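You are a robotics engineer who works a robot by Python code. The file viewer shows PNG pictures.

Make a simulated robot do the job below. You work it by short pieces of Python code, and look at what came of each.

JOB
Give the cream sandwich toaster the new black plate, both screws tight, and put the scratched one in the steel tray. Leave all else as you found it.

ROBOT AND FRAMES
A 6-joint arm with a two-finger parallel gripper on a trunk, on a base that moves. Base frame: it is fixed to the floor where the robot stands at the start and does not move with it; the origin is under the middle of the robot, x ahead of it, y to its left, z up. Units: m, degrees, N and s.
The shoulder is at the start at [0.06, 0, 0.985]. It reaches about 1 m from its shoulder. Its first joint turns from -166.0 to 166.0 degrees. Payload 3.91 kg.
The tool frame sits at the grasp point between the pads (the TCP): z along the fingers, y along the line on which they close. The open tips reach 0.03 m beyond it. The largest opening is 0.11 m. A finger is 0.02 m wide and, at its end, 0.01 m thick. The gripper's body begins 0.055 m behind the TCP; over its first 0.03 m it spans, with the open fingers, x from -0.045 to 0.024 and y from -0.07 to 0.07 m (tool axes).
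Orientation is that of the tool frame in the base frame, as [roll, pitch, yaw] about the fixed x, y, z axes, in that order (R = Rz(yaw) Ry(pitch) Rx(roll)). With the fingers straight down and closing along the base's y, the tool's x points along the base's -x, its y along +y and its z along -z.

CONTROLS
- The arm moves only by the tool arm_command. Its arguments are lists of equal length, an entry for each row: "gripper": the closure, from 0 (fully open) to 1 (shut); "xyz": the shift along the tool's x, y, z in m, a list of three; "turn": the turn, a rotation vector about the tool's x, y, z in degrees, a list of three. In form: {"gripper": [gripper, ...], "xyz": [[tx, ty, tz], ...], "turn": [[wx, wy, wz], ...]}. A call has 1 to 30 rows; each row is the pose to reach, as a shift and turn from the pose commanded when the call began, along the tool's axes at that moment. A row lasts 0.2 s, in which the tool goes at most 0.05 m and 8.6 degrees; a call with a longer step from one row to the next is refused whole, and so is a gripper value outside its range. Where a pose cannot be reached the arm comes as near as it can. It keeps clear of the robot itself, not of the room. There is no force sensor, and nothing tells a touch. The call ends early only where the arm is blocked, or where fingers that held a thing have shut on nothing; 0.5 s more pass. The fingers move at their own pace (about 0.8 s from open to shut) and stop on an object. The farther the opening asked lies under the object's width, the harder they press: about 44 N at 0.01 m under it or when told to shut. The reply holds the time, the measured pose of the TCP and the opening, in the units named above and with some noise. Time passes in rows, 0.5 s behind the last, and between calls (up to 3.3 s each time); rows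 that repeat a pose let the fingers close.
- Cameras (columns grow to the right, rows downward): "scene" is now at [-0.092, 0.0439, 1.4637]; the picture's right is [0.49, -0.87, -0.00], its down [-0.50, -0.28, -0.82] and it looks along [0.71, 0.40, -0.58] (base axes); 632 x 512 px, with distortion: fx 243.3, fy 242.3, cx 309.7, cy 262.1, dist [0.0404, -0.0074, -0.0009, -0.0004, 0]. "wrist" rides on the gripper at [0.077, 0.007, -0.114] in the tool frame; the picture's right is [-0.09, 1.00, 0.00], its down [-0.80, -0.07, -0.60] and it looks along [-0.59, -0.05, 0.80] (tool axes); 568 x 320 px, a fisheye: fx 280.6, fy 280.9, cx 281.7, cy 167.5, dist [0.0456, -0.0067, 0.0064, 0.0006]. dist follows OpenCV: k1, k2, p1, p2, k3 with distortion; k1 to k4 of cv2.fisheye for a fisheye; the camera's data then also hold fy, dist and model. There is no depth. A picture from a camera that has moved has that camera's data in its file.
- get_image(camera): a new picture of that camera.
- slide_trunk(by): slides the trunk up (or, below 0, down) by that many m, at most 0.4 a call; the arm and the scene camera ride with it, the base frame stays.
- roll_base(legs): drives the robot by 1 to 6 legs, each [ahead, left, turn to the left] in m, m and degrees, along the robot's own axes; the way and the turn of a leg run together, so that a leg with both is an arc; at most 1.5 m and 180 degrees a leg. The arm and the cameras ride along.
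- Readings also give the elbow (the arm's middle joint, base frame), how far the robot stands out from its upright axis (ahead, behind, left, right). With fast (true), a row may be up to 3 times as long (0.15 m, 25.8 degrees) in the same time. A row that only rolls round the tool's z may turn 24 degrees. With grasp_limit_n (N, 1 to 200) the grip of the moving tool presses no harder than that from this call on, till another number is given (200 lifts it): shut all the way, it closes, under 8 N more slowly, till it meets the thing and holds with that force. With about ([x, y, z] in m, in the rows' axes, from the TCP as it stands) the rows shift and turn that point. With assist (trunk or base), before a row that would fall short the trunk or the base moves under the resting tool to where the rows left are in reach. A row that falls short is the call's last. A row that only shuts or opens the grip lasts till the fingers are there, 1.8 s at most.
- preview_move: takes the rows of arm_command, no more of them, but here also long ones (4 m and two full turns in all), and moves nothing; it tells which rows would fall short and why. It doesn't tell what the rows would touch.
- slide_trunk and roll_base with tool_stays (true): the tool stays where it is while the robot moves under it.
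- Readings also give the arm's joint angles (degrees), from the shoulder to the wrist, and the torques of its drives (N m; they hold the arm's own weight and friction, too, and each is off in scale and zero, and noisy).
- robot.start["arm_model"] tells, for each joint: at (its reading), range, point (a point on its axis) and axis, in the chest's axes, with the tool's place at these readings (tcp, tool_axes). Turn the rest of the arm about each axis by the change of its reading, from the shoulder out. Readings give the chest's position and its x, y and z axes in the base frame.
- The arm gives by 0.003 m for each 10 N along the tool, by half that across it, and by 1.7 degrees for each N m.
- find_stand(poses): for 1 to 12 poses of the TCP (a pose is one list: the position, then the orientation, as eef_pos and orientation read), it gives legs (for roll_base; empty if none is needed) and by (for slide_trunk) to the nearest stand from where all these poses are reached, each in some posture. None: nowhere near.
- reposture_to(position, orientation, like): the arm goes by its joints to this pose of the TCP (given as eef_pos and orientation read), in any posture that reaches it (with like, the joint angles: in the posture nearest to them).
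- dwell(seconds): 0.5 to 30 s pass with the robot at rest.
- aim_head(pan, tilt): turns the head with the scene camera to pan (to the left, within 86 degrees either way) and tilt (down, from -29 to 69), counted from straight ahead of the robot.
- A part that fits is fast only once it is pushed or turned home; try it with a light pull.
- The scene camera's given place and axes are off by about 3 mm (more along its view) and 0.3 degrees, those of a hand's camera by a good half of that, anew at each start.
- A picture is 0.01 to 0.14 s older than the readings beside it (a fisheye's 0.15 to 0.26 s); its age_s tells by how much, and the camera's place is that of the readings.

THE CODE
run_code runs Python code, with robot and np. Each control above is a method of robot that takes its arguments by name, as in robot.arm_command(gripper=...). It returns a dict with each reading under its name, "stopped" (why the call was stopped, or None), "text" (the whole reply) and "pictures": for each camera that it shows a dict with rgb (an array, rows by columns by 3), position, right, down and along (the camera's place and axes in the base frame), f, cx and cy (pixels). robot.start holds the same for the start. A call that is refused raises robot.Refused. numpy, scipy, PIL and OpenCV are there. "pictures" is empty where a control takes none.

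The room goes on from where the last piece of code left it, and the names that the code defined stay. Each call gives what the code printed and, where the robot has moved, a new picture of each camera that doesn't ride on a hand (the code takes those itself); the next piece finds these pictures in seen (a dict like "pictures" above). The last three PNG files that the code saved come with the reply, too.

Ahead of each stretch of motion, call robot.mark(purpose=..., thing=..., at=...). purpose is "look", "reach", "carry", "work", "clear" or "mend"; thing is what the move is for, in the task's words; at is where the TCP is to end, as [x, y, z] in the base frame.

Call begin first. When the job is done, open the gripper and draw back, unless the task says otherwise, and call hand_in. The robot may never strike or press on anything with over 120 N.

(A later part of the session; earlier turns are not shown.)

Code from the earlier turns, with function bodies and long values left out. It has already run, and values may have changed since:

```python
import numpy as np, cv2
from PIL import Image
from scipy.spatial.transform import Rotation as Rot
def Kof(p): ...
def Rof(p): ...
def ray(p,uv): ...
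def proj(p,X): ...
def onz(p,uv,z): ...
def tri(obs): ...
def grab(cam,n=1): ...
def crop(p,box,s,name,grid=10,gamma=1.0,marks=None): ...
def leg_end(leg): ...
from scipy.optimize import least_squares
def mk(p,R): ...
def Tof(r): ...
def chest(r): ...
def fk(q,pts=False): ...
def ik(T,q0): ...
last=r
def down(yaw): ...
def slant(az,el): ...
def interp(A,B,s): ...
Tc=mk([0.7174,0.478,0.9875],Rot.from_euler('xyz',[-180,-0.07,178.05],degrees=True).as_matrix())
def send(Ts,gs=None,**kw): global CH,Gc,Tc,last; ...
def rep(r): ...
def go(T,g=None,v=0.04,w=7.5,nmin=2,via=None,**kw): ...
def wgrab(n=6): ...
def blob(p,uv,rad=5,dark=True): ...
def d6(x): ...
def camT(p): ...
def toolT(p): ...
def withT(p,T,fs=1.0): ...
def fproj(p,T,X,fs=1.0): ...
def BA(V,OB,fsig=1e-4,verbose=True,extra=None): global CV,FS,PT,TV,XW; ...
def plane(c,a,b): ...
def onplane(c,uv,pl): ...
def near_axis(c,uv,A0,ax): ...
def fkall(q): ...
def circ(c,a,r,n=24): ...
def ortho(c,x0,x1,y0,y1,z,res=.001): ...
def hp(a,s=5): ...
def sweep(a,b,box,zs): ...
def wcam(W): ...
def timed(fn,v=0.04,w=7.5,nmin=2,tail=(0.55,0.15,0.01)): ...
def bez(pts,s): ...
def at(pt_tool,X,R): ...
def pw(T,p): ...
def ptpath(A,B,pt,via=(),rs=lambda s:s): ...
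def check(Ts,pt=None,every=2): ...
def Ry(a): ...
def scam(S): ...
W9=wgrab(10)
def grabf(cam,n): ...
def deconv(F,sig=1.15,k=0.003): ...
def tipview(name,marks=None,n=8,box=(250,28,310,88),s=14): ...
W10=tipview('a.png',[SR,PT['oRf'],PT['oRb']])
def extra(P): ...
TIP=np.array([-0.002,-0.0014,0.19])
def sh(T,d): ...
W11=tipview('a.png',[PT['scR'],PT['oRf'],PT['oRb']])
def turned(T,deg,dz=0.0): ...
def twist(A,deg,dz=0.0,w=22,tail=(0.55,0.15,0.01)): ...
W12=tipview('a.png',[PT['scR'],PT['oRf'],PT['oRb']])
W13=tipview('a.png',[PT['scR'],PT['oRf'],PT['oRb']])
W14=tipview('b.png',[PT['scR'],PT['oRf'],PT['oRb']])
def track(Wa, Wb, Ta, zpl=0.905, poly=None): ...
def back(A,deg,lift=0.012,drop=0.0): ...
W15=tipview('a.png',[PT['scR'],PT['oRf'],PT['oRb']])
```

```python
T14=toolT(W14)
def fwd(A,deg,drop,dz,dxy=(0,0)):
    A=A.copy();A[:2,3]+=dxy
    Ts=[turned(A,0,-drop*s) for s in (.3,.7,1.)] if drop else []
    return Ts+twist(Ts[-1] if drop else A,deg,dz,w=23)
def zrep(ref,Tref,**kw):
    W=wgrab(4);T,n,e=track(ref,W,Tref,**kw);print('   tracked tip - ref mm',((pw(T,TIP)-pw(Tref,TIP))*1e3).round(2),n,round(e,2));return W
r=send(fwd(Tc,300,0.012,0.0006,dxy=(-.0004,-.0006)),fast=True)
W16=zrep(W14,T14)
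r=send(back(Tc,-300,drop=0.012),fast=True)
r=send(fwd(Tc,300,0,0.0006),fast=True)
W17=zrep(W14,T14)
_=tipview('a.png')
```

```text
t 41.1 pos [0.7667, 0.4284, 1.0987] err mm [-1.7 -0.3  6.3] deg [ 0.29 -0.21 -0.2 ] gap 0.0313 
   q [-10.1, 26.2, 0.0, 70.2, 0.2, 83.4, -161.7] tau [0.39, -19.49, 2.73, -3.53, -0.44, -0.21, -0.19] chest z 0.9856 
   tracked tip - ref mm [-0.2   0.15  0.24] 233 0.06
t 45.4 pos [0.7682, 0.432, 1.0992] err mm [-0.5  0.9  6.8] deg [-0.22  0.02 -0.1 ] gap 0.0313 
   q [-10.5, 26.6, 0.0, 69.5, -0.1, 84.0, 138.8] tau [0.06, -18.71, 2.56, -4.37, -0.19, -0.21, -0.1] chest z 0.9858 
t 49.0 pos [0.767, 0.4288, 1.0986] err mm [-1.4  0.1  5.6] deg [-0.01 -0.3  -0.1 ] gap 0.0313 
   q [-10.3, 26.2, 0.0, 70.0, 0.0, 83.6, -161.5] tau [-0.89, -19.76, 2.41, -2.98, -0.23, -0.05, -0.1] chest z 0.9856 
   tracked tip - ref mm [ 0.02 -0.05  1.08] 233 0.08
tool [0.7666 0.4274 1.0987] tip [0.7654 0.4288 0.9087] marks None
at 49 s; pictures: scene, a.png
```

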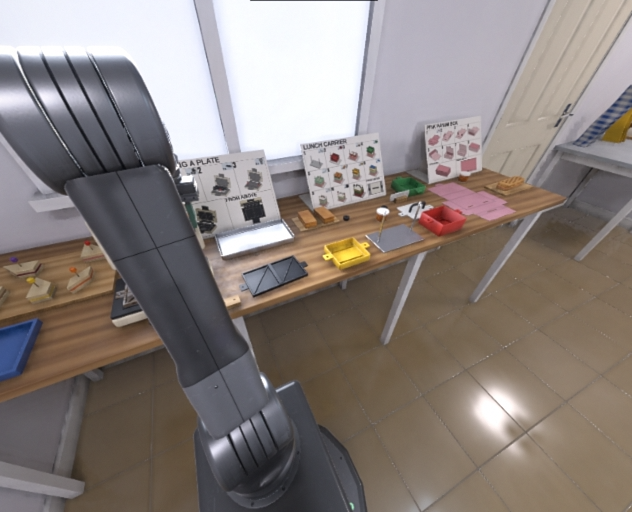

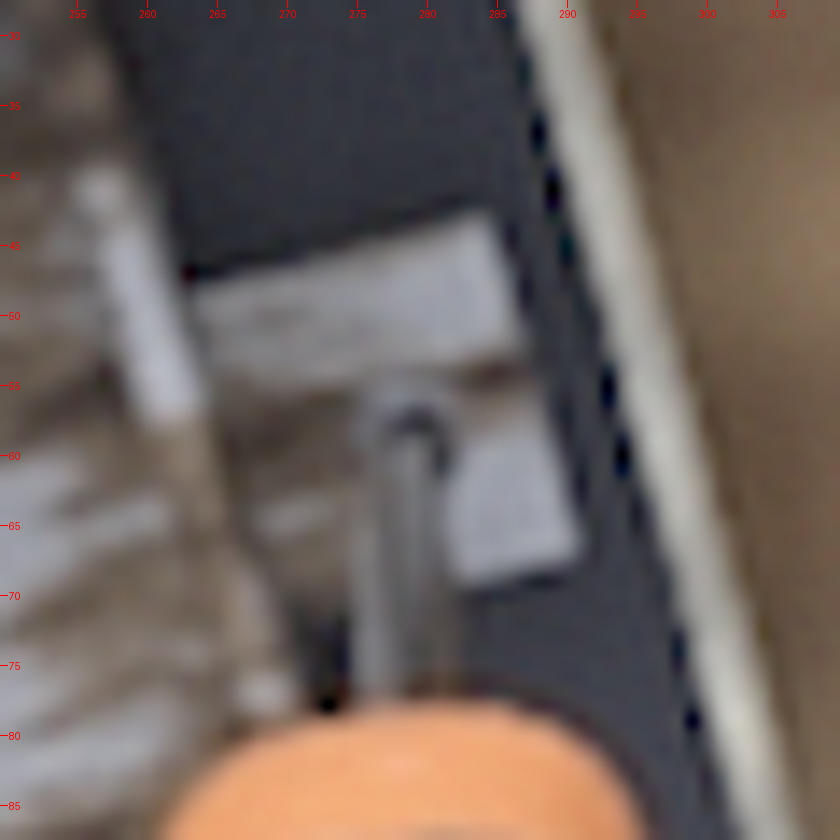

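```python
def capedge(W):
    a=W['rgb'].astype(float)
    def edge(us,v0,v1):
        p=(a[v0:v1,us[0]:us[1],0]-a[v0:v1,us[0]:us[1],2]).mean(1);d=np.abs(np.diff(p));d=np.clip(d-.25*d.max(),0,None);return round(v0+.5+(d*np.arange(len(d))).sum()/d.sum(),2)
    return edge((286,294),118,131),edge((274,284),83,94)
for W in (W9,W10,W11,W12,W13,W14,W15,W16,W17): print(capedge(W))
def cycle(n,ref,Tref,sign=1,dz=0.0006,lift=0.012,**kw):
    for i in range(n):
        send(back(Tc,-300*sign,lift=lift,drop=lift),fast=True)
        if last['stopped']: break
        send(fwd(Tc,300*sign,0,dz*sign),fast=True)
        W=zrep(ref,Tref,**kw);print('   cap',capedge(W))
        if last['stopped']: break
    return W
W18=cycle(2,W14,T14)
_=tipview('a.png')
```

```text
(np.float64(124.5), np.float64(87.36))
(np.float64(125.56), np.float64(88.32))
(np.float64(125.6), np.float64(88.32))
(np.float64(125.81), np.float64(88.08))
(np.float64(125.8), np.float64(88.17))
(np.float64(125.62), np.float64(88.31))
(np.float64(125.65), np.float64(88.22))
(np.float64(125.65), np.float64(88.33))
(np.float64(125.66), np.float64(88.36))
t 53.3 pos [0.7685, 0.4315, 1.0999] err mm [-0.2  0.4  6.9] deg [-0.05 -0.08 -0.1 ] gap 0.0313 
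   q [-10.5, 26.3, 0.0, 69.8, -0.1, 83.7, 138.7] tau [-0.41, -17.24, 2.3, -3.27, -0.11, 0.11, -0.1] chest z 0.9858 
t 57.0 pos [0.7677, 0.4296, 1.0993] err mm [-0.7  0.9  5.7] deg [ 0.2  -0.01 -0.1 ] gap 0.0313 
   q [-10.1, 26.3, 0.0, 69.8, 0.2, 83.8, -161.8] tau [0.18, -20.0, 2.14, -4.64, -0.82, 0.12, -0.15] chest z 0.9856 
   tracked tip - ref mm [-0.1   0.08  1.59] 233 0.05
   cap (np.float64(125.61), np.float64(88.41))
t 61.1 pos [0.7676, 0.4317, 1.0993] err mm [-1.1  0.6  5.7] deg [ 0.   0.  -0.1] gap 0.0313 
   q [-10.4, 26.4, 0.0, 69.6, 0.0, 83.9, 138.5] tau [0.31, -20.19, 2.07, -4.02, -0.46, -0.02, -0.16] chest z 0.9858 
t 64.8 pos [0.7684, 0.4296, 1.0999] err mm [0.  0.9 5.7] deg [ 0.1 -0.1  0. ] gap 0.0313 
   q [-10.2, 26.2, 0.0, 69.9, 0.0, 83.7, -161.6] tau [1.1, -19.68, 2.5, -4.74, -0.68, 0.17, -0.15] chest z 0.9856 
   tracked tip - ref mm [0.03 0.19 2.12] 233 0.05
   cap (np.float64(125.64), np.float64(88.49))
tool [0.7679 0.429  1.1   ] tip [0.7664 0.4308 0.91  ] marks None
at 65 s; pictures: scene, a.png
```

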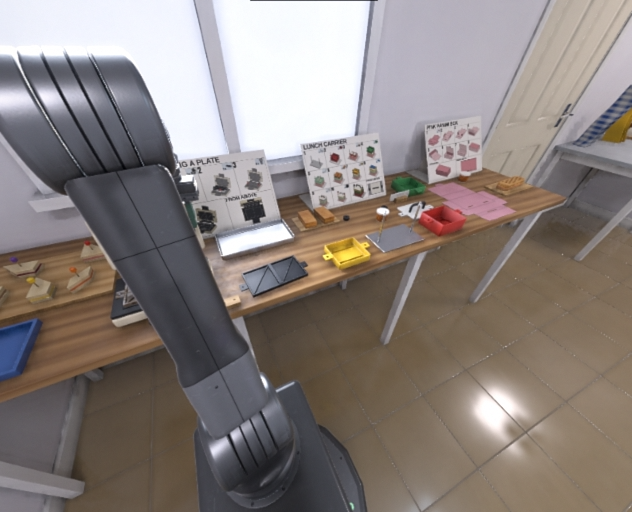

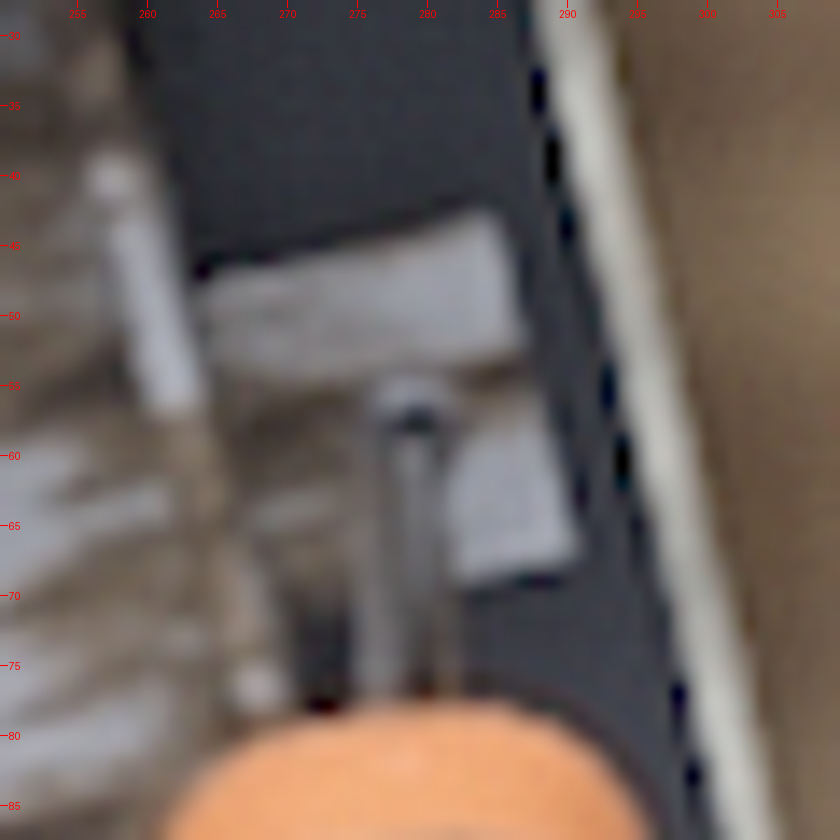

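```python
def strip(Ws,name,box=(262,42,296,80),s=12):
    ims=[]
    for W in Ws:
        crop({'rgb':deconv(W['rgb'].astype(float),0.9,.01)},box,s,'_t.jpg',grid=5,gamma=.85);ims.append(np.array(Image.open('_t.jpg')))
    Image.fromarray(np.concatenate(ims,1)).save(name)
send(back(Tc,-300),fast=True);H1=wgrab(6)
strip([W15,H1],'a.png',s=16)
```

```text
t 68.6 pos [0.7687, 0.4314, 1.1089] err mm [0.  0.3 2.7] deg [0. 0. 0.] gap 0.0312 
   q [-10.4, 26.1, 0.0, 68.6, 0.0, 85.3, 138.5] tau [0.32, -26.6, 2.17, -7.61, -0.89, 0.1, -0.12] chest z 0.9852
at 69 s; pictures: scene, a.png
```

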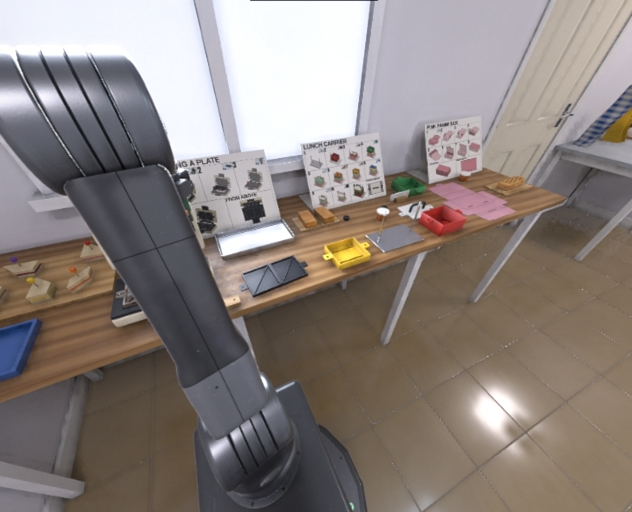

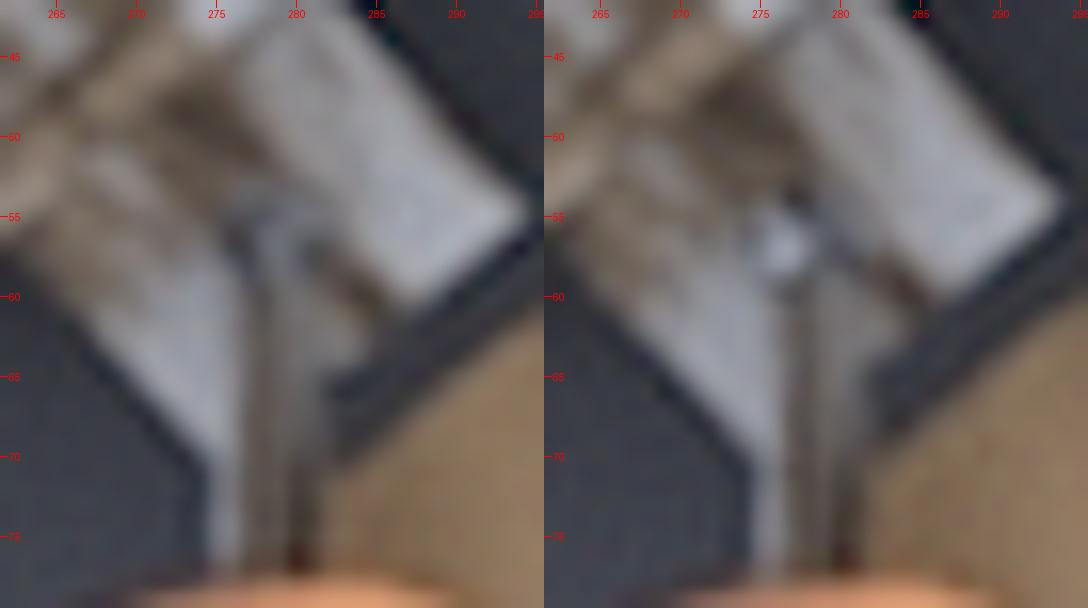

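```python
def cyc2(ref,Tref,dz=0.00055,**kw):
    send(fwd(Tc,300,0.012,dz),fast=True);W=zrep(ref,Tref,**kw)
    send(back(Tc,-300),fast=True);return W,wgrab(6)
E1,H2=cyc2(W14,T14)
strip([E1,H1,H2],'a.png',s=13)
```

```text
t 72.8 pos [0.7672, 0.4293, 1.1003] err mm [-1.2  0.6  5.6] deg [-0.01 -0.2  -0.2 ] gap 0.0312 
   q [-10.2, 26.1, 0.0, 69.9, 0.0, 83.8, -161.4] tau [-0.11, -19.94, 2.51, -4.53, -0.47, 0.16, -0.14] chest z 0.985 
   tracked tip - ref mm [-0.08 -0.07  2.63] 233 0.07
t 76.5 pos [0.769, 0.4314, 1.107] err mm [0.3 0.3 0.3] deg [-0.06  0.28  0.2 ] gap 0.0312 
   q [-10.5, 26.1, 0.0, 68.6, -0.1, 85.5, 138.4] tau [-0.27, -27.54, 2.49, -8.15, -0.84, 0.06, -0.17] chest z 0.9841
at 77 s; pictures: scene, a.png
```

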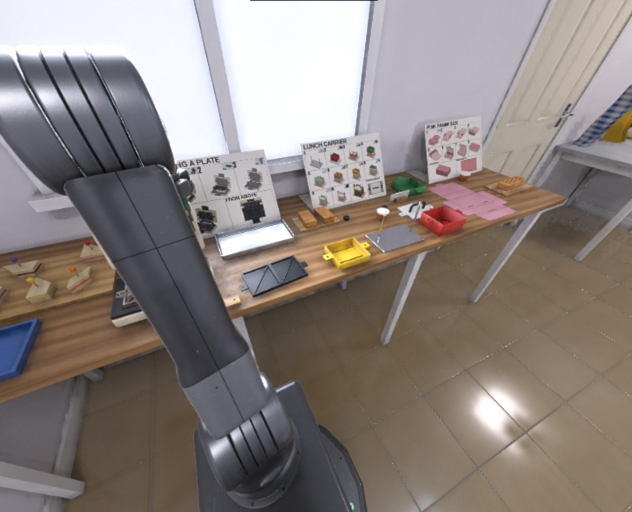

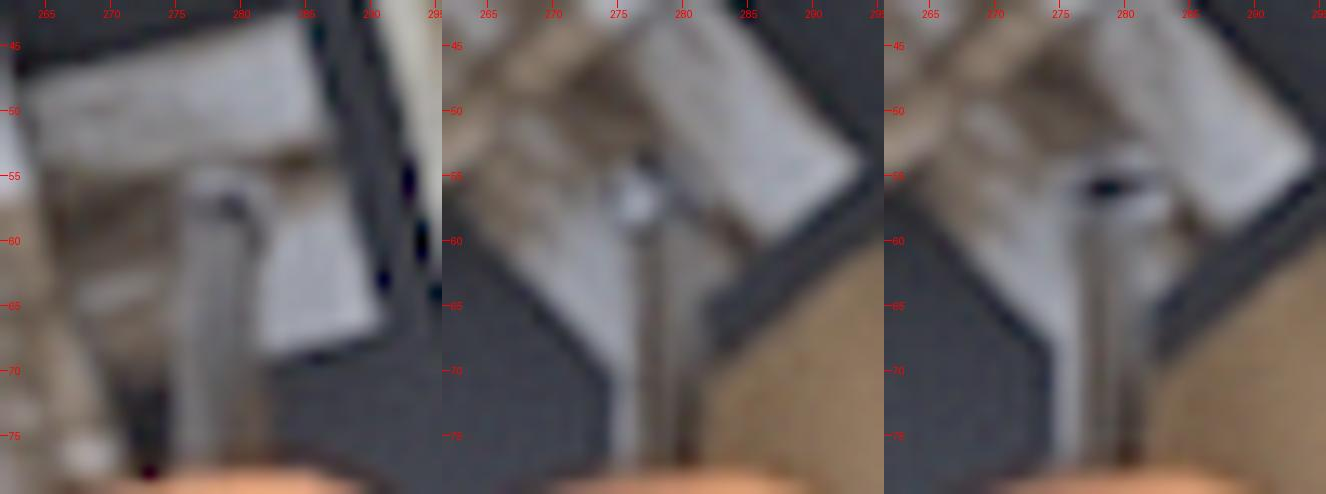

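```python
E2,H3=cyc2(W14,T14)
strip([E2,H2,H3],'a.png',s=13)
```

```text
t 80.8 pos [0.7663, 0.4296, 1.1001] err mm [-2.1  0.9  4.8] deg [-0.1 -0.1 -0.1] gap 0.0312 
   q [-10.3, 26.2, 0.0, 69.8, -0.1, 83.9, -161.5] tau [-0.48, -21.39, 2.49, -4.13, -0.33, -0.14, -0.1] chest z 0.9855 
   tracked tip - ref mm [-0.11 -0.63  3.37] 233 0.05
t 84.6 pos [0.7656, 0.4322, 1.1099] err mm [-3.1  1.1  2.6] deg [-0.33 -0.15  0.  ] gap 0.0308 
   q [-10.7, 25.9, 0.0, 68.8, -0.3, 85.3, 138.8] tau [-0.04, -27.82, 2.2, -7.72, -0.97, -0.07, -0.09] chest z 0.9854
at 85 s; pictures: scene, a.png
```

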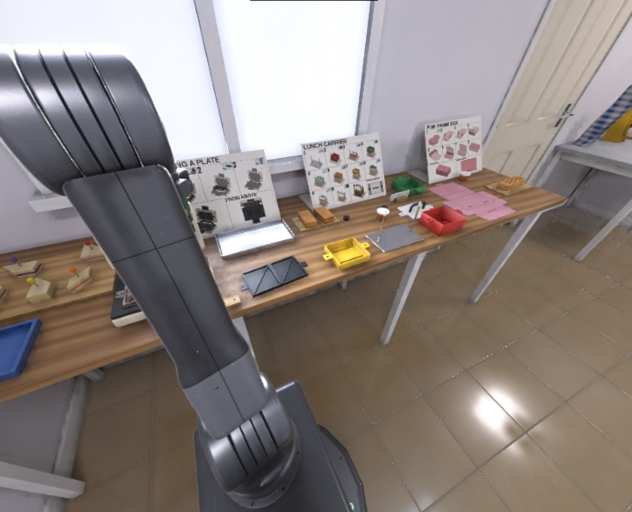

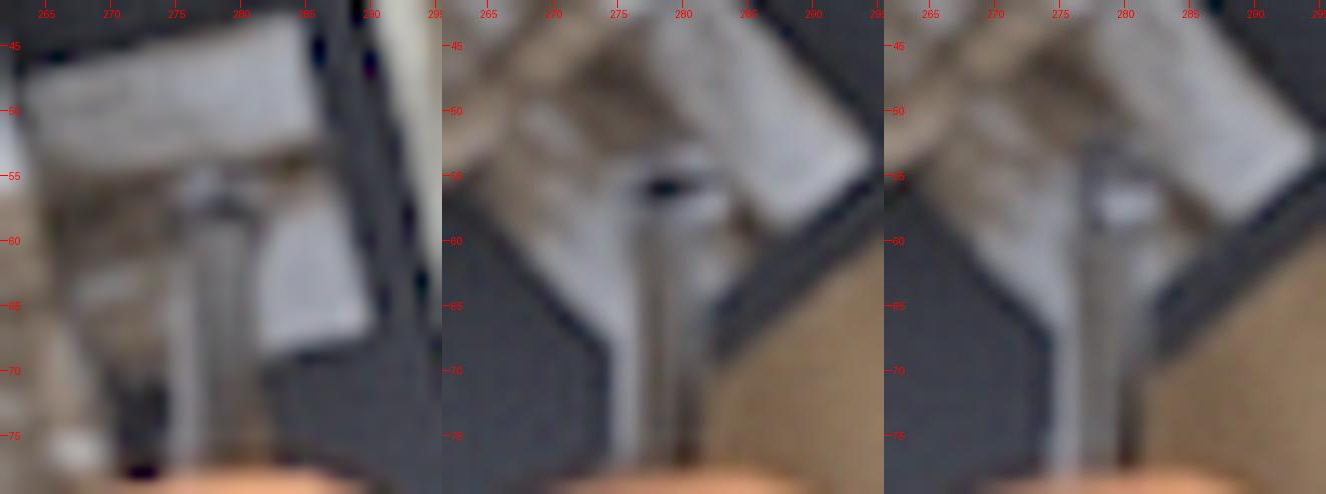

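```python
print([capedge(W) for W in (E1,H2,E2,H3)])
strip([H2,H3],'a.png',box=(225,40,335,200),s=6)
```

```text
[(np.float64(125.7), np.float64(88.5)), (np.float64(125.99), np.float64(88.42)), (np.float64(125.73), np.float64(88.56)), (np.float64(126.08), np.float64(88.43))]
at 85 s; pictures: a.png
```

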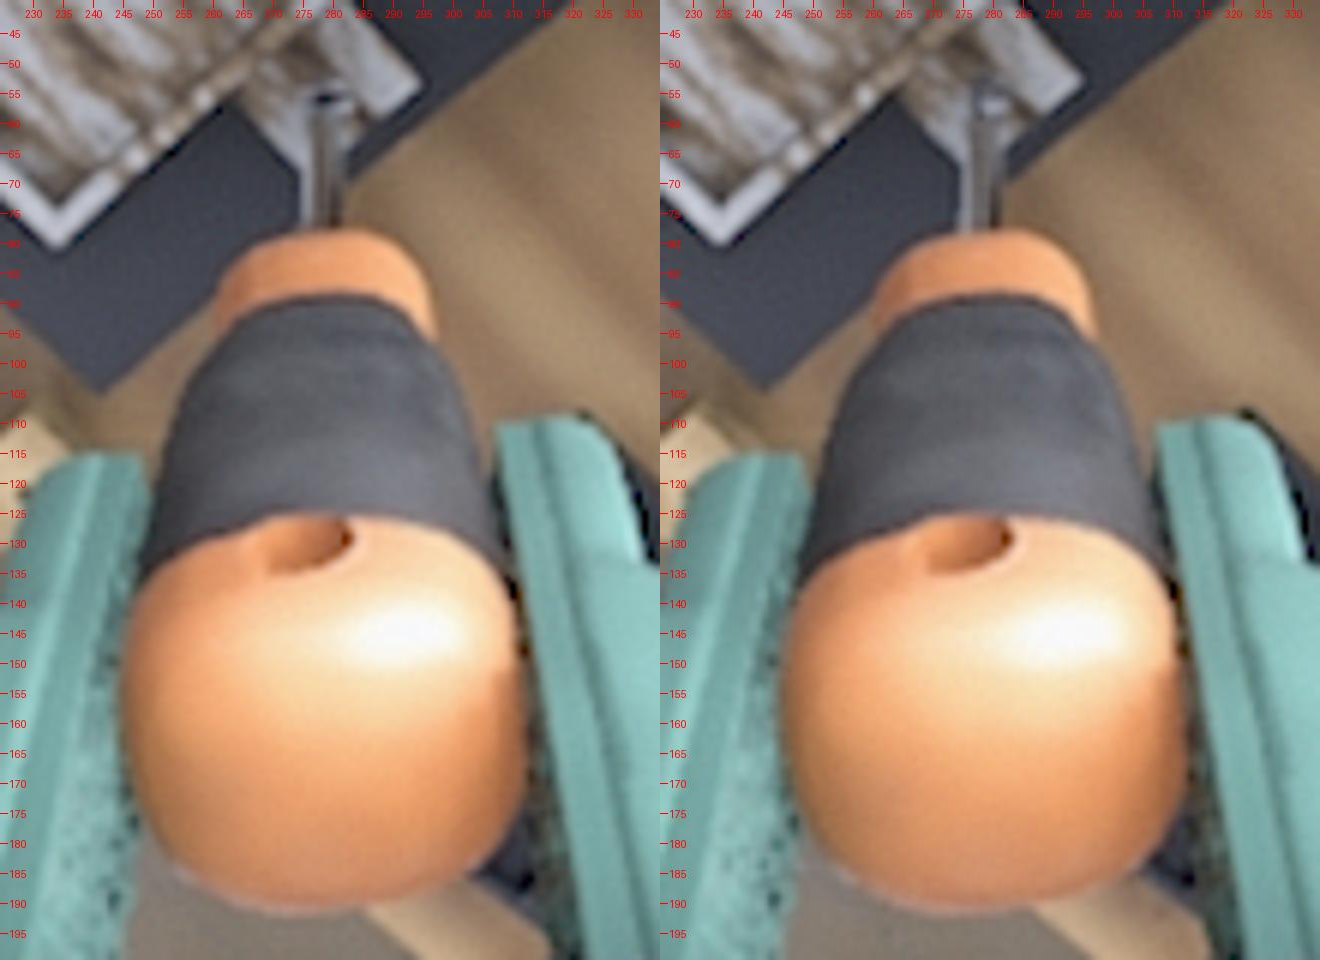

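```python
E3,H4=cyc2(W14,T14)
strip([E3,H3,H4],'a.png',s=13)
```

```text
t 88.8 pos [0.7676, 0.4307, 1.1004] err mm [-0.8  2.   4.6] deg [ 0.   0.  -0.1] gap 0.0308 
   q [-10.2, 26.2, 0.0, 69.7, 0.0, 84.1, -161.6] tau [0.06, -21.62, 2.64, -5.32, -0.49, -0.12, -0.09] chest z 0.9854 
   tracked tip - ref mm [-0.53 -0.41  2.99] 233 0.08
t 92.5 pos [0.7674, 0.4316, 1.1102] err mm [-1.3  0.5  2.4] deg [0.05 0.08 0.  ] gap 0.0308 
   q [-10.5, 25.9, 0.0, 68.7, -0.1, 85.4, 138.5] tau [0.23, -26.69, 2.33, -7.95, -0.77, 0.03, -0.14] chest z 0.9851
at 93 s; pictures: scene, a.png
```

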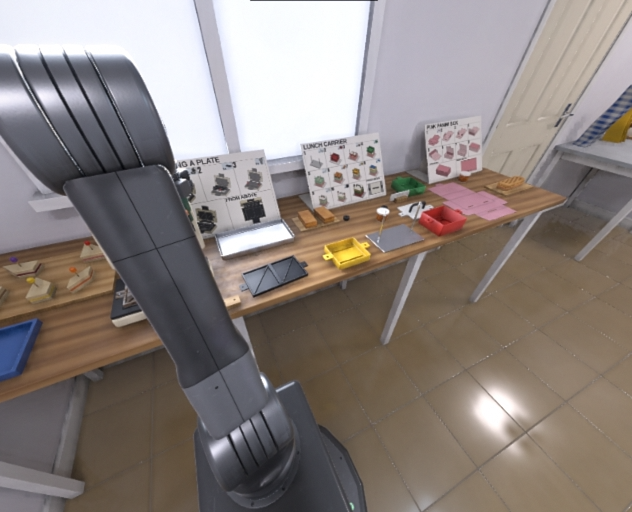

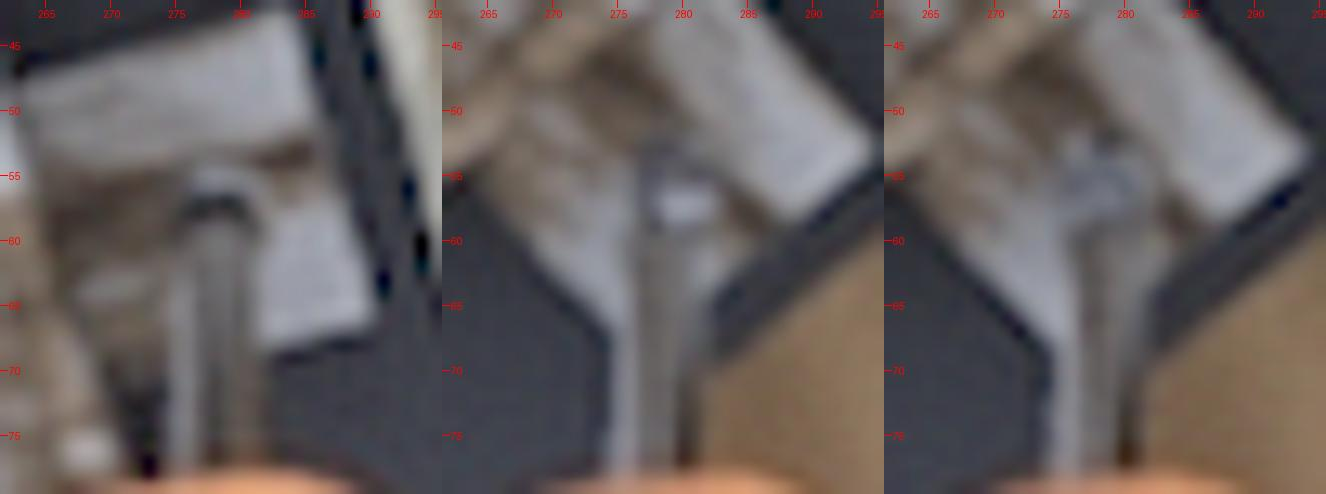

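```python
send(fwd(Tc,300,0.012,0.0),fast=True);E4=zrep(W14,T14);print(capedge(E4))
strip([E2,E3,E4],'a.png',s=13)
```

```text
t 96.7 pos [0.7664, 0.4293, 1.0994] err mm [-2.   0.6  3.5] deg [-0.01 -0.2  -0.2 ] gap 0.0308 
   q [-10.3, 26.2, 0.0, 69.8, -0.1, 84.0, -161.4] tau [-0.1, -20.44, 2.53, -4.36, -0.18, -0.07, -0.07] chest z 0.9849 
   tracked tip - ref mm [-0.35 -0.64  2.99] 233 0.06
(np.float64(126.04), np.float64(88.56))
at 97 s; pictures: scene, a.png
```

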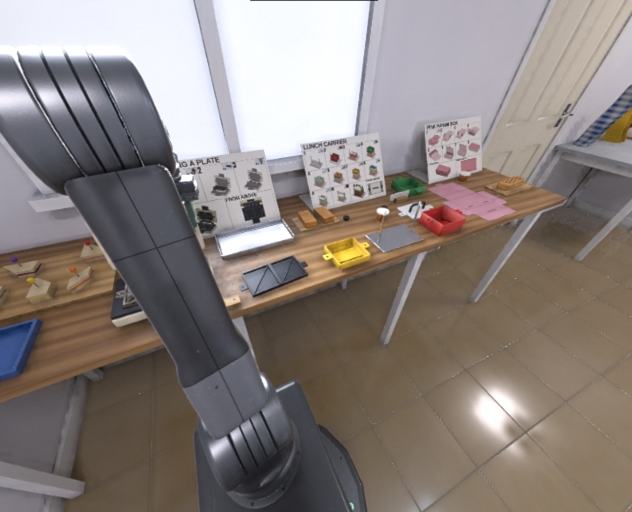

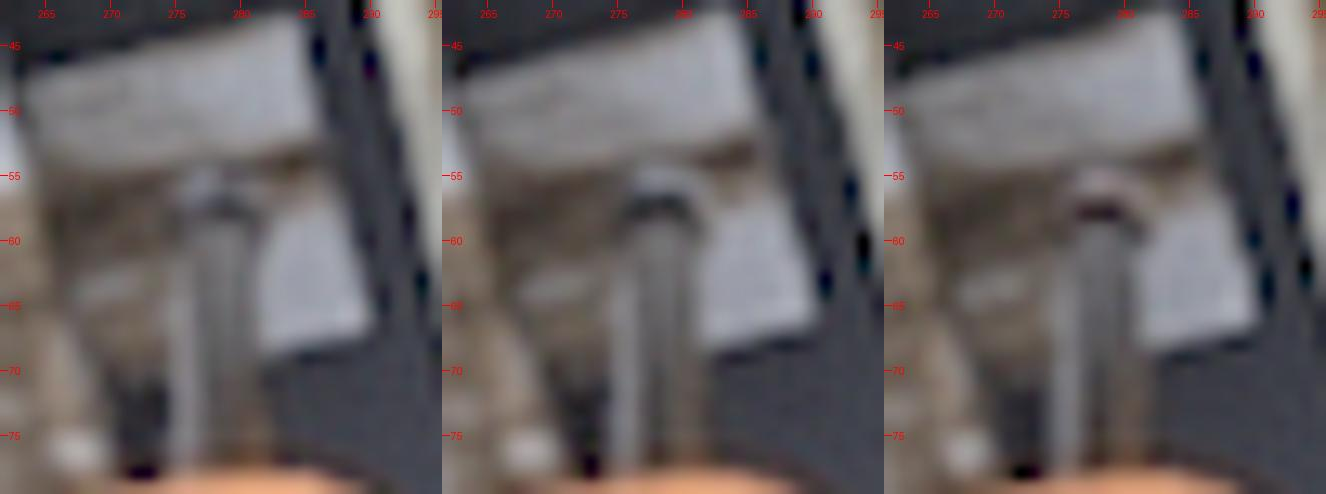

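```python
CR=pw(Tc,TIP).copy();print(CR)
TIP=np.array([-0.002,-0.0018,0.19])
def yawof(T): return np.degrees(np.arctan2(T[1,0],T[0,0]))
def hop(P1,dyaw,h,pt=None,v=0.04,w=24,r0=.06,r1=.97):
    pt=TIP if pt is None else pt
    A=Tc.copy();P0=pw(A,pt);P1=np.array(P1,float)
    def fn(s): return at(pt,bez([P0,[*P0[:2],h],[*P0[:2],h],[*P1[:2],h],P1],s),Rot.from_euler('z',dyaw*np.clip((s-r0)/(r1-r0),0,1),degrees=True).as_matrix()@A[:3,:3])
    return timed(fn,v,w)
Ts=hop(PT['scL']+[0.0015,0.001,0.006],-300,0.955)
check(Ts,TIP)
robot.mark(purpose='reach',thing="the left screw",at=Ts[-1][:3,3].tolist())
r=send(Ts,fast=True)
W20=tipview('a.png',[PT['scL'],PT['oLf'],PT['oLb']]);crop(W20,(0,0,568,320),2,'b.png',grid=50)
```

```text
[0.7664 0.4302 0.9059]
0 [ -10.   26.    0.   68.   -0.   85. -159.] 0.0 [0.768 0.429 1.108] [0.766 0.431 0.918]
2 [ -11.   26.    0.   67.   -0.   88. -115.] 0.0 [0.766 0.434 1.125] [0.766 0.437 0.935]
4 [-13.  25.   0.  65.  -0.  89. -64.] 0.0 [0.761 0.456 1.135] [0.763 0.458 0.945]
6 [-18.  26.   0.  64.   0.  90. -12.] 0.0 [0.756 0.498 1.139] [0.759 0.498 0.949]
8 [-24.  28.   0.  61.   0.  91.  42.] 0.0 [0.752 0.554 1.138] [0.753 0.552 0.948]
10 [-29.  31.   0.  58.   0.  91.  95.] 0.0 [0.748 0.611 1.13 ] [0.747 0.609 0.94 ]
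12 [-33.  34.   0.  56.   0.  90. 147.] 0.0 [0.745 0.651 1.116] [0.743 0.649 0.926]
14 [-33.  34.   0.  57.   0.  89. 161.] 0.0 [0.745 0.657 1.106] [0.742 0.656 0.916]
15 [-33.  34.   0.  57.   0.  89. 161.] 0.0 [0.745 0.657 1.105] [0.742 0.656 0.915]
t 100.7 pos [0.7424, 0.6572, 1.1057] err mm [-2.2  0.6  0.5] deg [-0.25  0.16  0.  ] gap 0.0308 
   q [-33.4, 34.1, 0.0, 57.0, -0.1, 89.2, 161.6] tau [0.24, -32.19, 2.55, -7.95, -0.95, 0.09, -0.06] chest z 0.9849 
tool [0.7427 0.6565 1.1064] tip [0.7396 0.6549 0.9165] marks [[279.1, 56.9], [263.7, 57.9], [282.4, 39.7]]
at 101 s; pictures: scene, a.png, b.png
```

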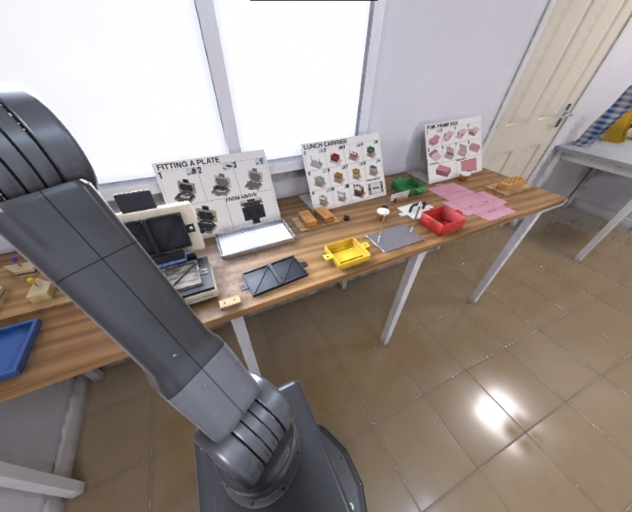

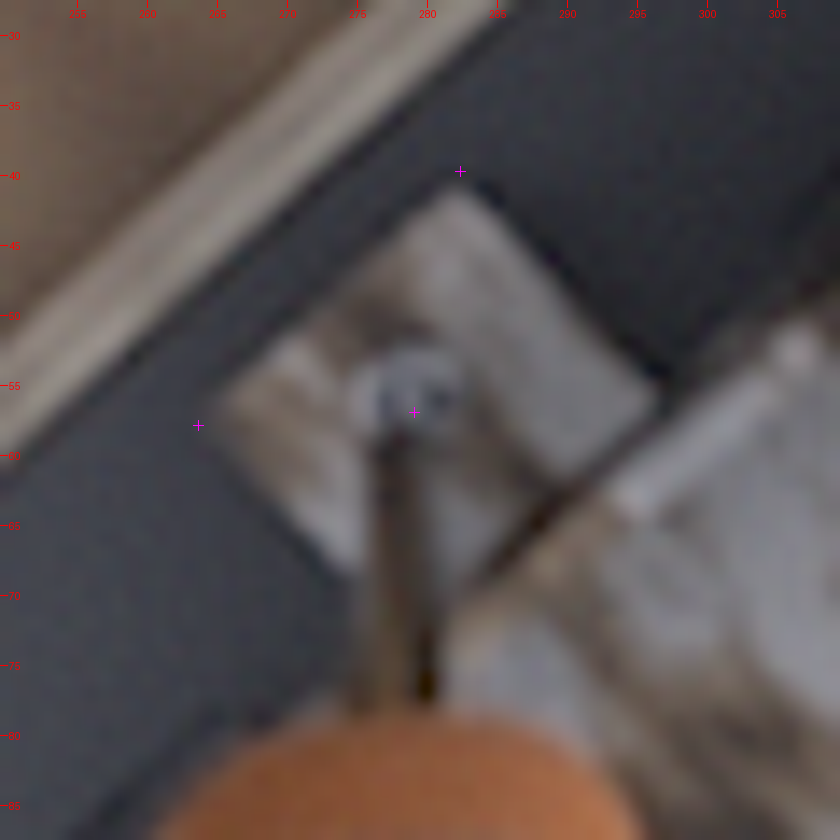

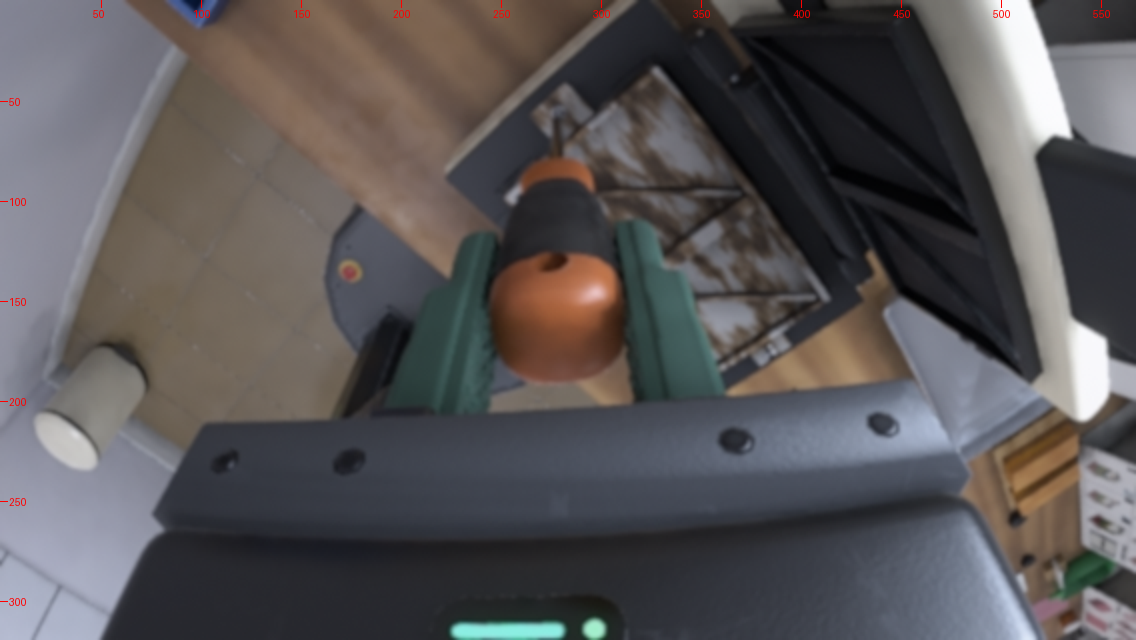

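```python
robot.mark(purpose='work',thing="the left screw (undo)",at=(Tc[:3,3]-[0,0,.01]).tolist())
d=Tc[:3,:3]@np.array([0.0011,0.0007,0])
Ts=fwd(Tc,323,0.014,0.0006,dxy=d[:2]);Ts.insert(3,Ts[2])
send(Ts,fast=True)
W21=wgrab(6);T21=toolT(W21);print(capedge(W21))
strip([W21],'a.png',box=(250,28,310,88),s=14)
```

```text
t 105.4 pos [0.7438, 0.6555, 1.0977] err mm [-1.9  0.1  5.9] deg [ 0.26 -0.12 -0.1 ] gap 0.0308 
   q [-33.1, 34.2, 0.0, 58.3, 0.2, 87.3, -161.8] tau [-0.43, -23.48, 2.1, -4.13, -0.44, -0.24, -0.15] chest z 0.9846 
(np.float64(126.63), np.float64(88.57))
at 105 s; pictures: scene, a.png
```

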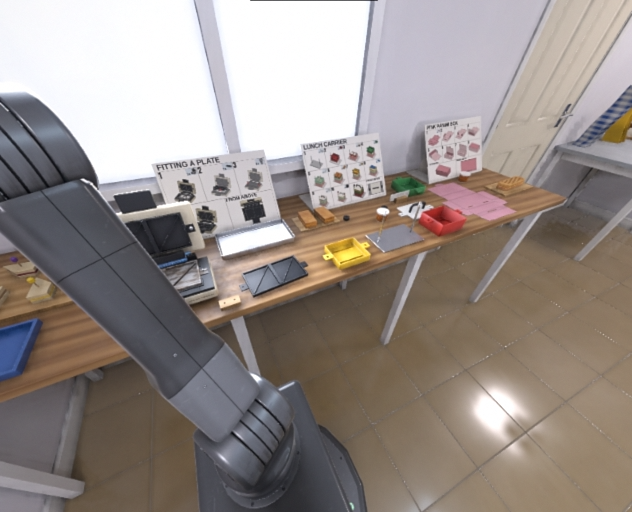

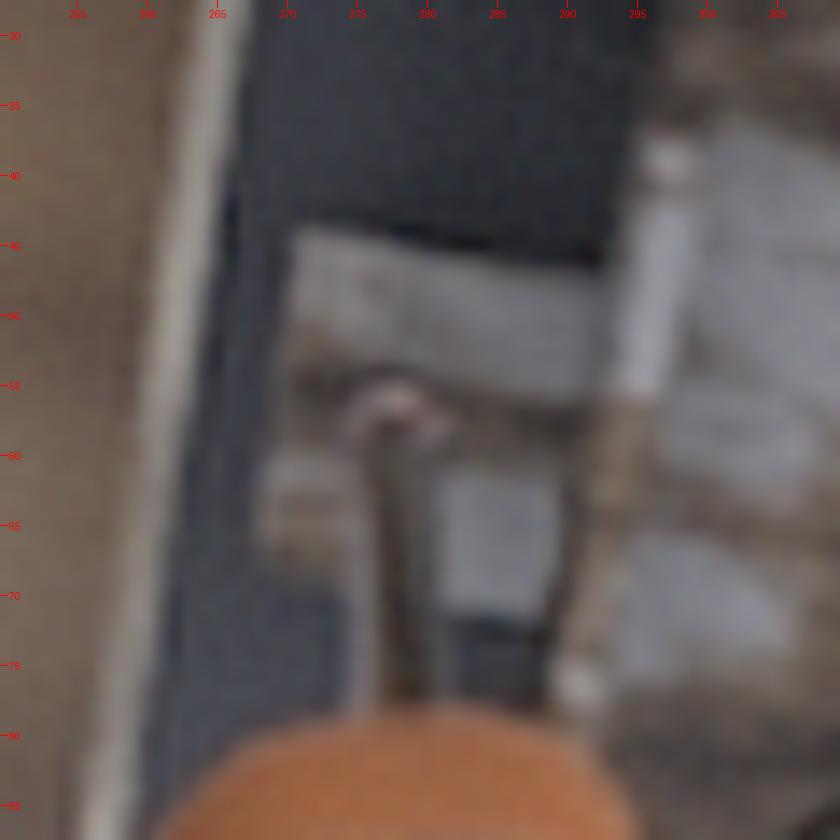

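```python
W22=cycle(3,W21,T21,dz=0.00055)
strip([W21,W22],'a.png',box=(225,40,335,200),s=6)
```

```text
t 109.6 pos [0.7434, 0.6591, 1.0984] err mm [-1.9  1.   6.6] deg [ 0.2  -0.03  0.3 ] gap 0.0308 
   q [-33.4, 34.3, 0.0, 58.0, 0.1, 87.5, 138.1] tau [-0.37, -25.04, 2.41, -4.51, -0.62, 0.14, -0.08] chest z 0.9847 
t 113.3 pos [0.7443, 0.6547, 1.097] err mm [-1.4 -0.7  4.7] deg [ 0.22 -0.02  0.  ] gap 0.0308 
   q [-33.1, 34.2, 0.0, 58.2, 0.2, 87.5, -161.8] tau [0.34, -24.84, 2.44, -4.61, -0.43, -0.24, -0.14] chest z 0.9846 
   tracked tip - ref mm [0.05 0.01 1.02] 239 0.05
   cap (np.float64(126.67), np.float64(88.59))
t 117.5 pos [0.744, 0.6587, 1.0987] err mm [-1.3  0.6  6.4] deg [ 0.27 -0.24 -0.  ] gap 0.0308 
   q [-33.4, 34.2, 0.0, 58.1, 0.0, 87.4, 138.4] tau [0.01, -23.05, 2.26, -4.63, -0.6, 0.2, -0.11] chest z 0.9848 
t 121.2 pos [0.7439, 0.6552, 1.0979] err mm [-1.8 -0.2  5. ] deg [0.19 0.07 0.1 ] gap 0.0308 
   q [-33.2, 34.3, 0.0, 57.9, 0.1, 87.8, -161.8] tau [0.83, -25.07, 2.08, -5.05, -0.39, -0.25, -0.11] chest z 0.9846 
   tracked tip - ref mm [-0.06 -0.16  1.45] 239 0.06
   cap (np.float64(126.72), np.float64(88.54))
t 125.4 pos [0.744, 0.6586, 1.0994] err mm [-1.3  0.5  6.5] deg [ 0.   0.  -0.3] gap 0.0308 
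   q [-33.5, 34.3, 0.0, 57.9, -0.1, 87.7, 138.8] tau [-0.45, -23.12, 2.41, -4.16, -0.36, 0.15, -0.03] chest z 0.9848 
t 129.1 pos [0.7441, 0.6548, 1.0995] err mm [-1.6 -0.6  6.1] deg [ 0.06  0.13 -0.1 ] gap 0.0308 
   q [-33.2, 34.2, 0.0, 58.1, 0.1, 87.7, -161.7] tau [0.11, -24.79, 2.33, -4.45, -0.78, -0.02, -0.11] chest z 0.9846 
   tracked tip - ref mm [-0.32 -0.29  1.92] 239 0.06
   cap (np.float64(126.79), np.float64(88.45))
at 129 s; pictures: scene, a.png
```

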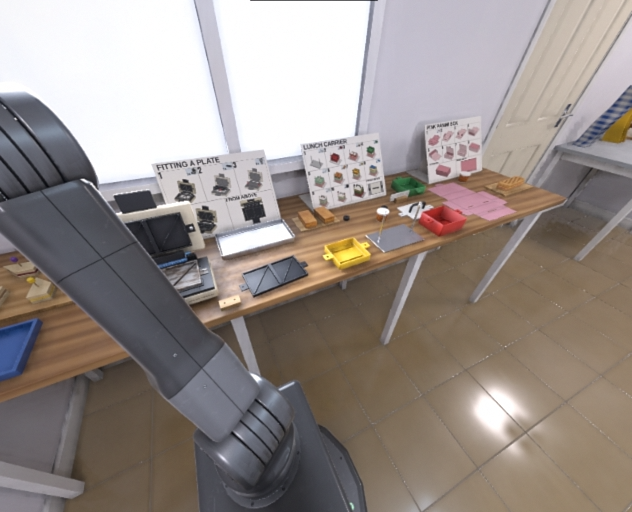

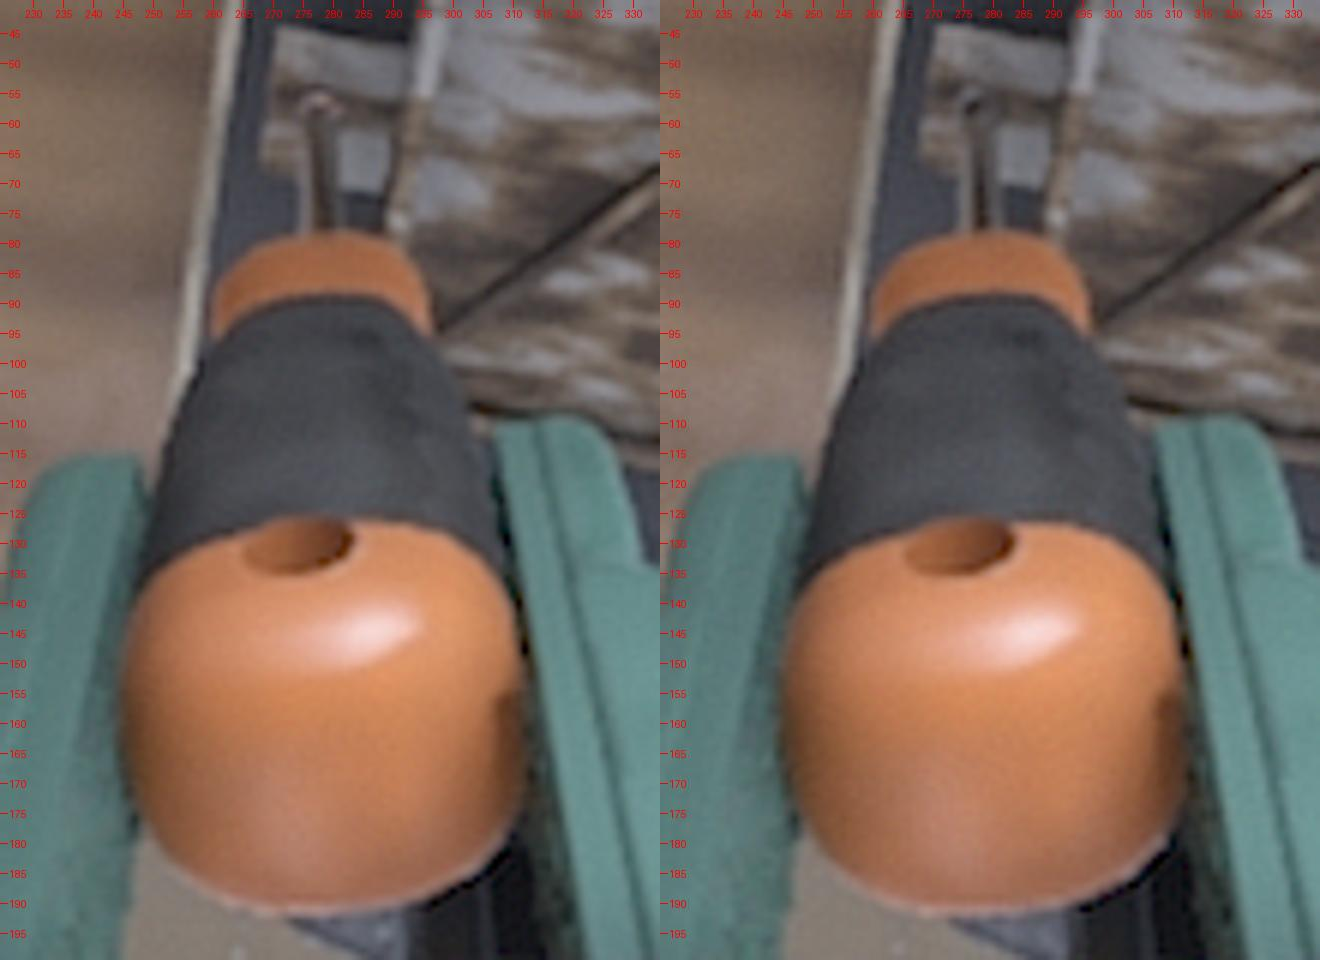

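```python
W23=cycle(3,W21,T21,dz=0.0005)
strip([W22,W23],'a.png',s=14)
```

```text
t 133.5 pos [0.7428, 0.6572, 1.0994] err mm [-2.5 -0.9  6. ] deg [ 0.27 -0.24 -0.  ] gap 0.0308 
   q [-33.3, 34.2, 0.0, 58.0, 0.1, 87.5, 138.4] tau [0.5, -24.08, 2.79, -3.72, -0.4, 0.22, -0.21] chest z 0.9848 
t 137.1 pos [0.7437, 0.6552, 1.0986] err mm [-2.  -0.2  4.7] deg [0.09 0.04 0.  ] gap 0.0308 
   q [-33.2, 34.2, 0.0, 58.0, 0.1, 87.8, -161.7] tau [0.47, -25.41, 2.27, -4.83, -0.85, -0.41, -0.18] chest z 0.9846 
   tracked tip - ref mm [-0.28 -0.33  2.81] 239 0.06
   cap (np.float64(126.79), np.float64(88.46))
t 141.3 pos [0.7423, 0.6584, 1.1004] err mm [-3.   0.3  6.5] deg [ 0.05 -0.31 -0.  ] gap 0.0308 
   q [-33.4, 34.1, 0.0, 58.0, 0.0, 87.5, 138.5] tau [0.39, -23.42, 2.32, -3.66, -0.32, 0.21, -0.16] chest z 0.9848 
t 144.9 pos [0.7437, 0.6559, 1.1001] err mm [-2.   0.5  5.7] deg [ 0.19  0.07 -0.1 ] gap 0.0308 
   q [-33.1, 34.2, 0.0, 57.9, 0.2, 87.9, -161.9] tau [0.12, -24.43, 2.97, -5.21, -0.53, -0.07, -0.18] chest z 0.9846 
   tracked tip - ref mm [-0.32 -0.42  3.02] 239 0.06
   cap (np.float64(126.86), np.float64(88.47))
t 149.1 pos [0.742, 0.6579, 1.1009] err mm [-3.3 -0.2  6.5] deg [ 0.05 -0.31 -0.1 ] gap 0.0308 
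   q [-33.4, 34.2, 0.0, 57.8, -0.1, 87.7, 138.6] tau [0.55, -22.76, 2.53, -3.48, -0.2, 0.06, -0.15] chest z 0.9848 
t 152.9 pos [0.7439, 0.6548, 1.1008] err mm [-1.8 -0.6  5.9] deg [0.32 0.01 0.2 ] gap 0.0308 
   q [-33.0, 34.0, 0.0, 58.1, 0.3, 87.7, -162.0] tau [0.16, -25.06, 2.61, -4.54, -0.62, -0.1, -0.17] chest z 0.9846 
   tracked tip - ref mm [ 0.04 -0.56  3.74] 239 0.08
   cap (np.float64(126.91), np.float64(88.5))
at 153 s; pictures: scene, a.png
```

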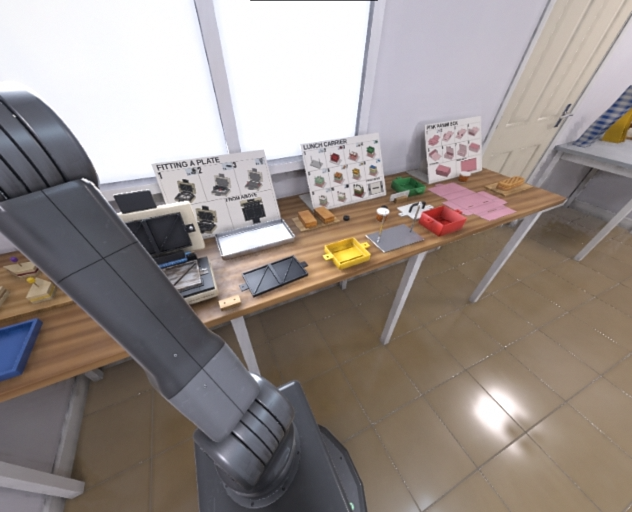

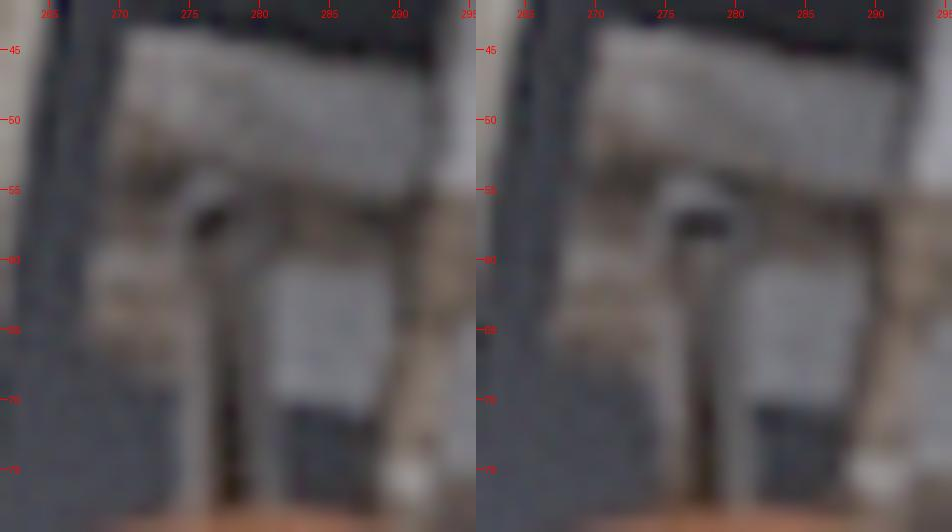

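```python
W24=cycle(1,W21,T21,dz=0.0005)
strip([W23,W24],'a.png',s=14)
```

```text
t 157.3 pos [0.7441, 0.6575, 1.1018] err mm [-1.2 -0.6  6.9] deg [-0.08  0.11  0.1 ] gap 0.0308 
   q [-33.4, 34.4, 0.0, 57.5, 0.1, 88.1, 138.3] tau [0.73, -23.34, 2.6, -4.33, -0.22, -0.32, -0.04] chest z 0.9847 
t 161.3 pos [0.7431, 0.6555, 1.1008] err mm [-2.6  0.1  5.4] deg [-0.13  0.06  0.1 ] gap 0.0308 
   q [-33.2, 34.2, 0.0, 57.8, 0.1, 88.1, -161.8] tau [-0.38, -26.48, 2.34, -5.42, -0.78, -0.03, -0.1] chest z 0.9845 
   tracked tip - ref mm [ 0.02 -0.57  3.62] 239 0.07
   cap (np.float64(126.95), np.float64(88.53))
at 161 s; pictures: scene, a.png
```

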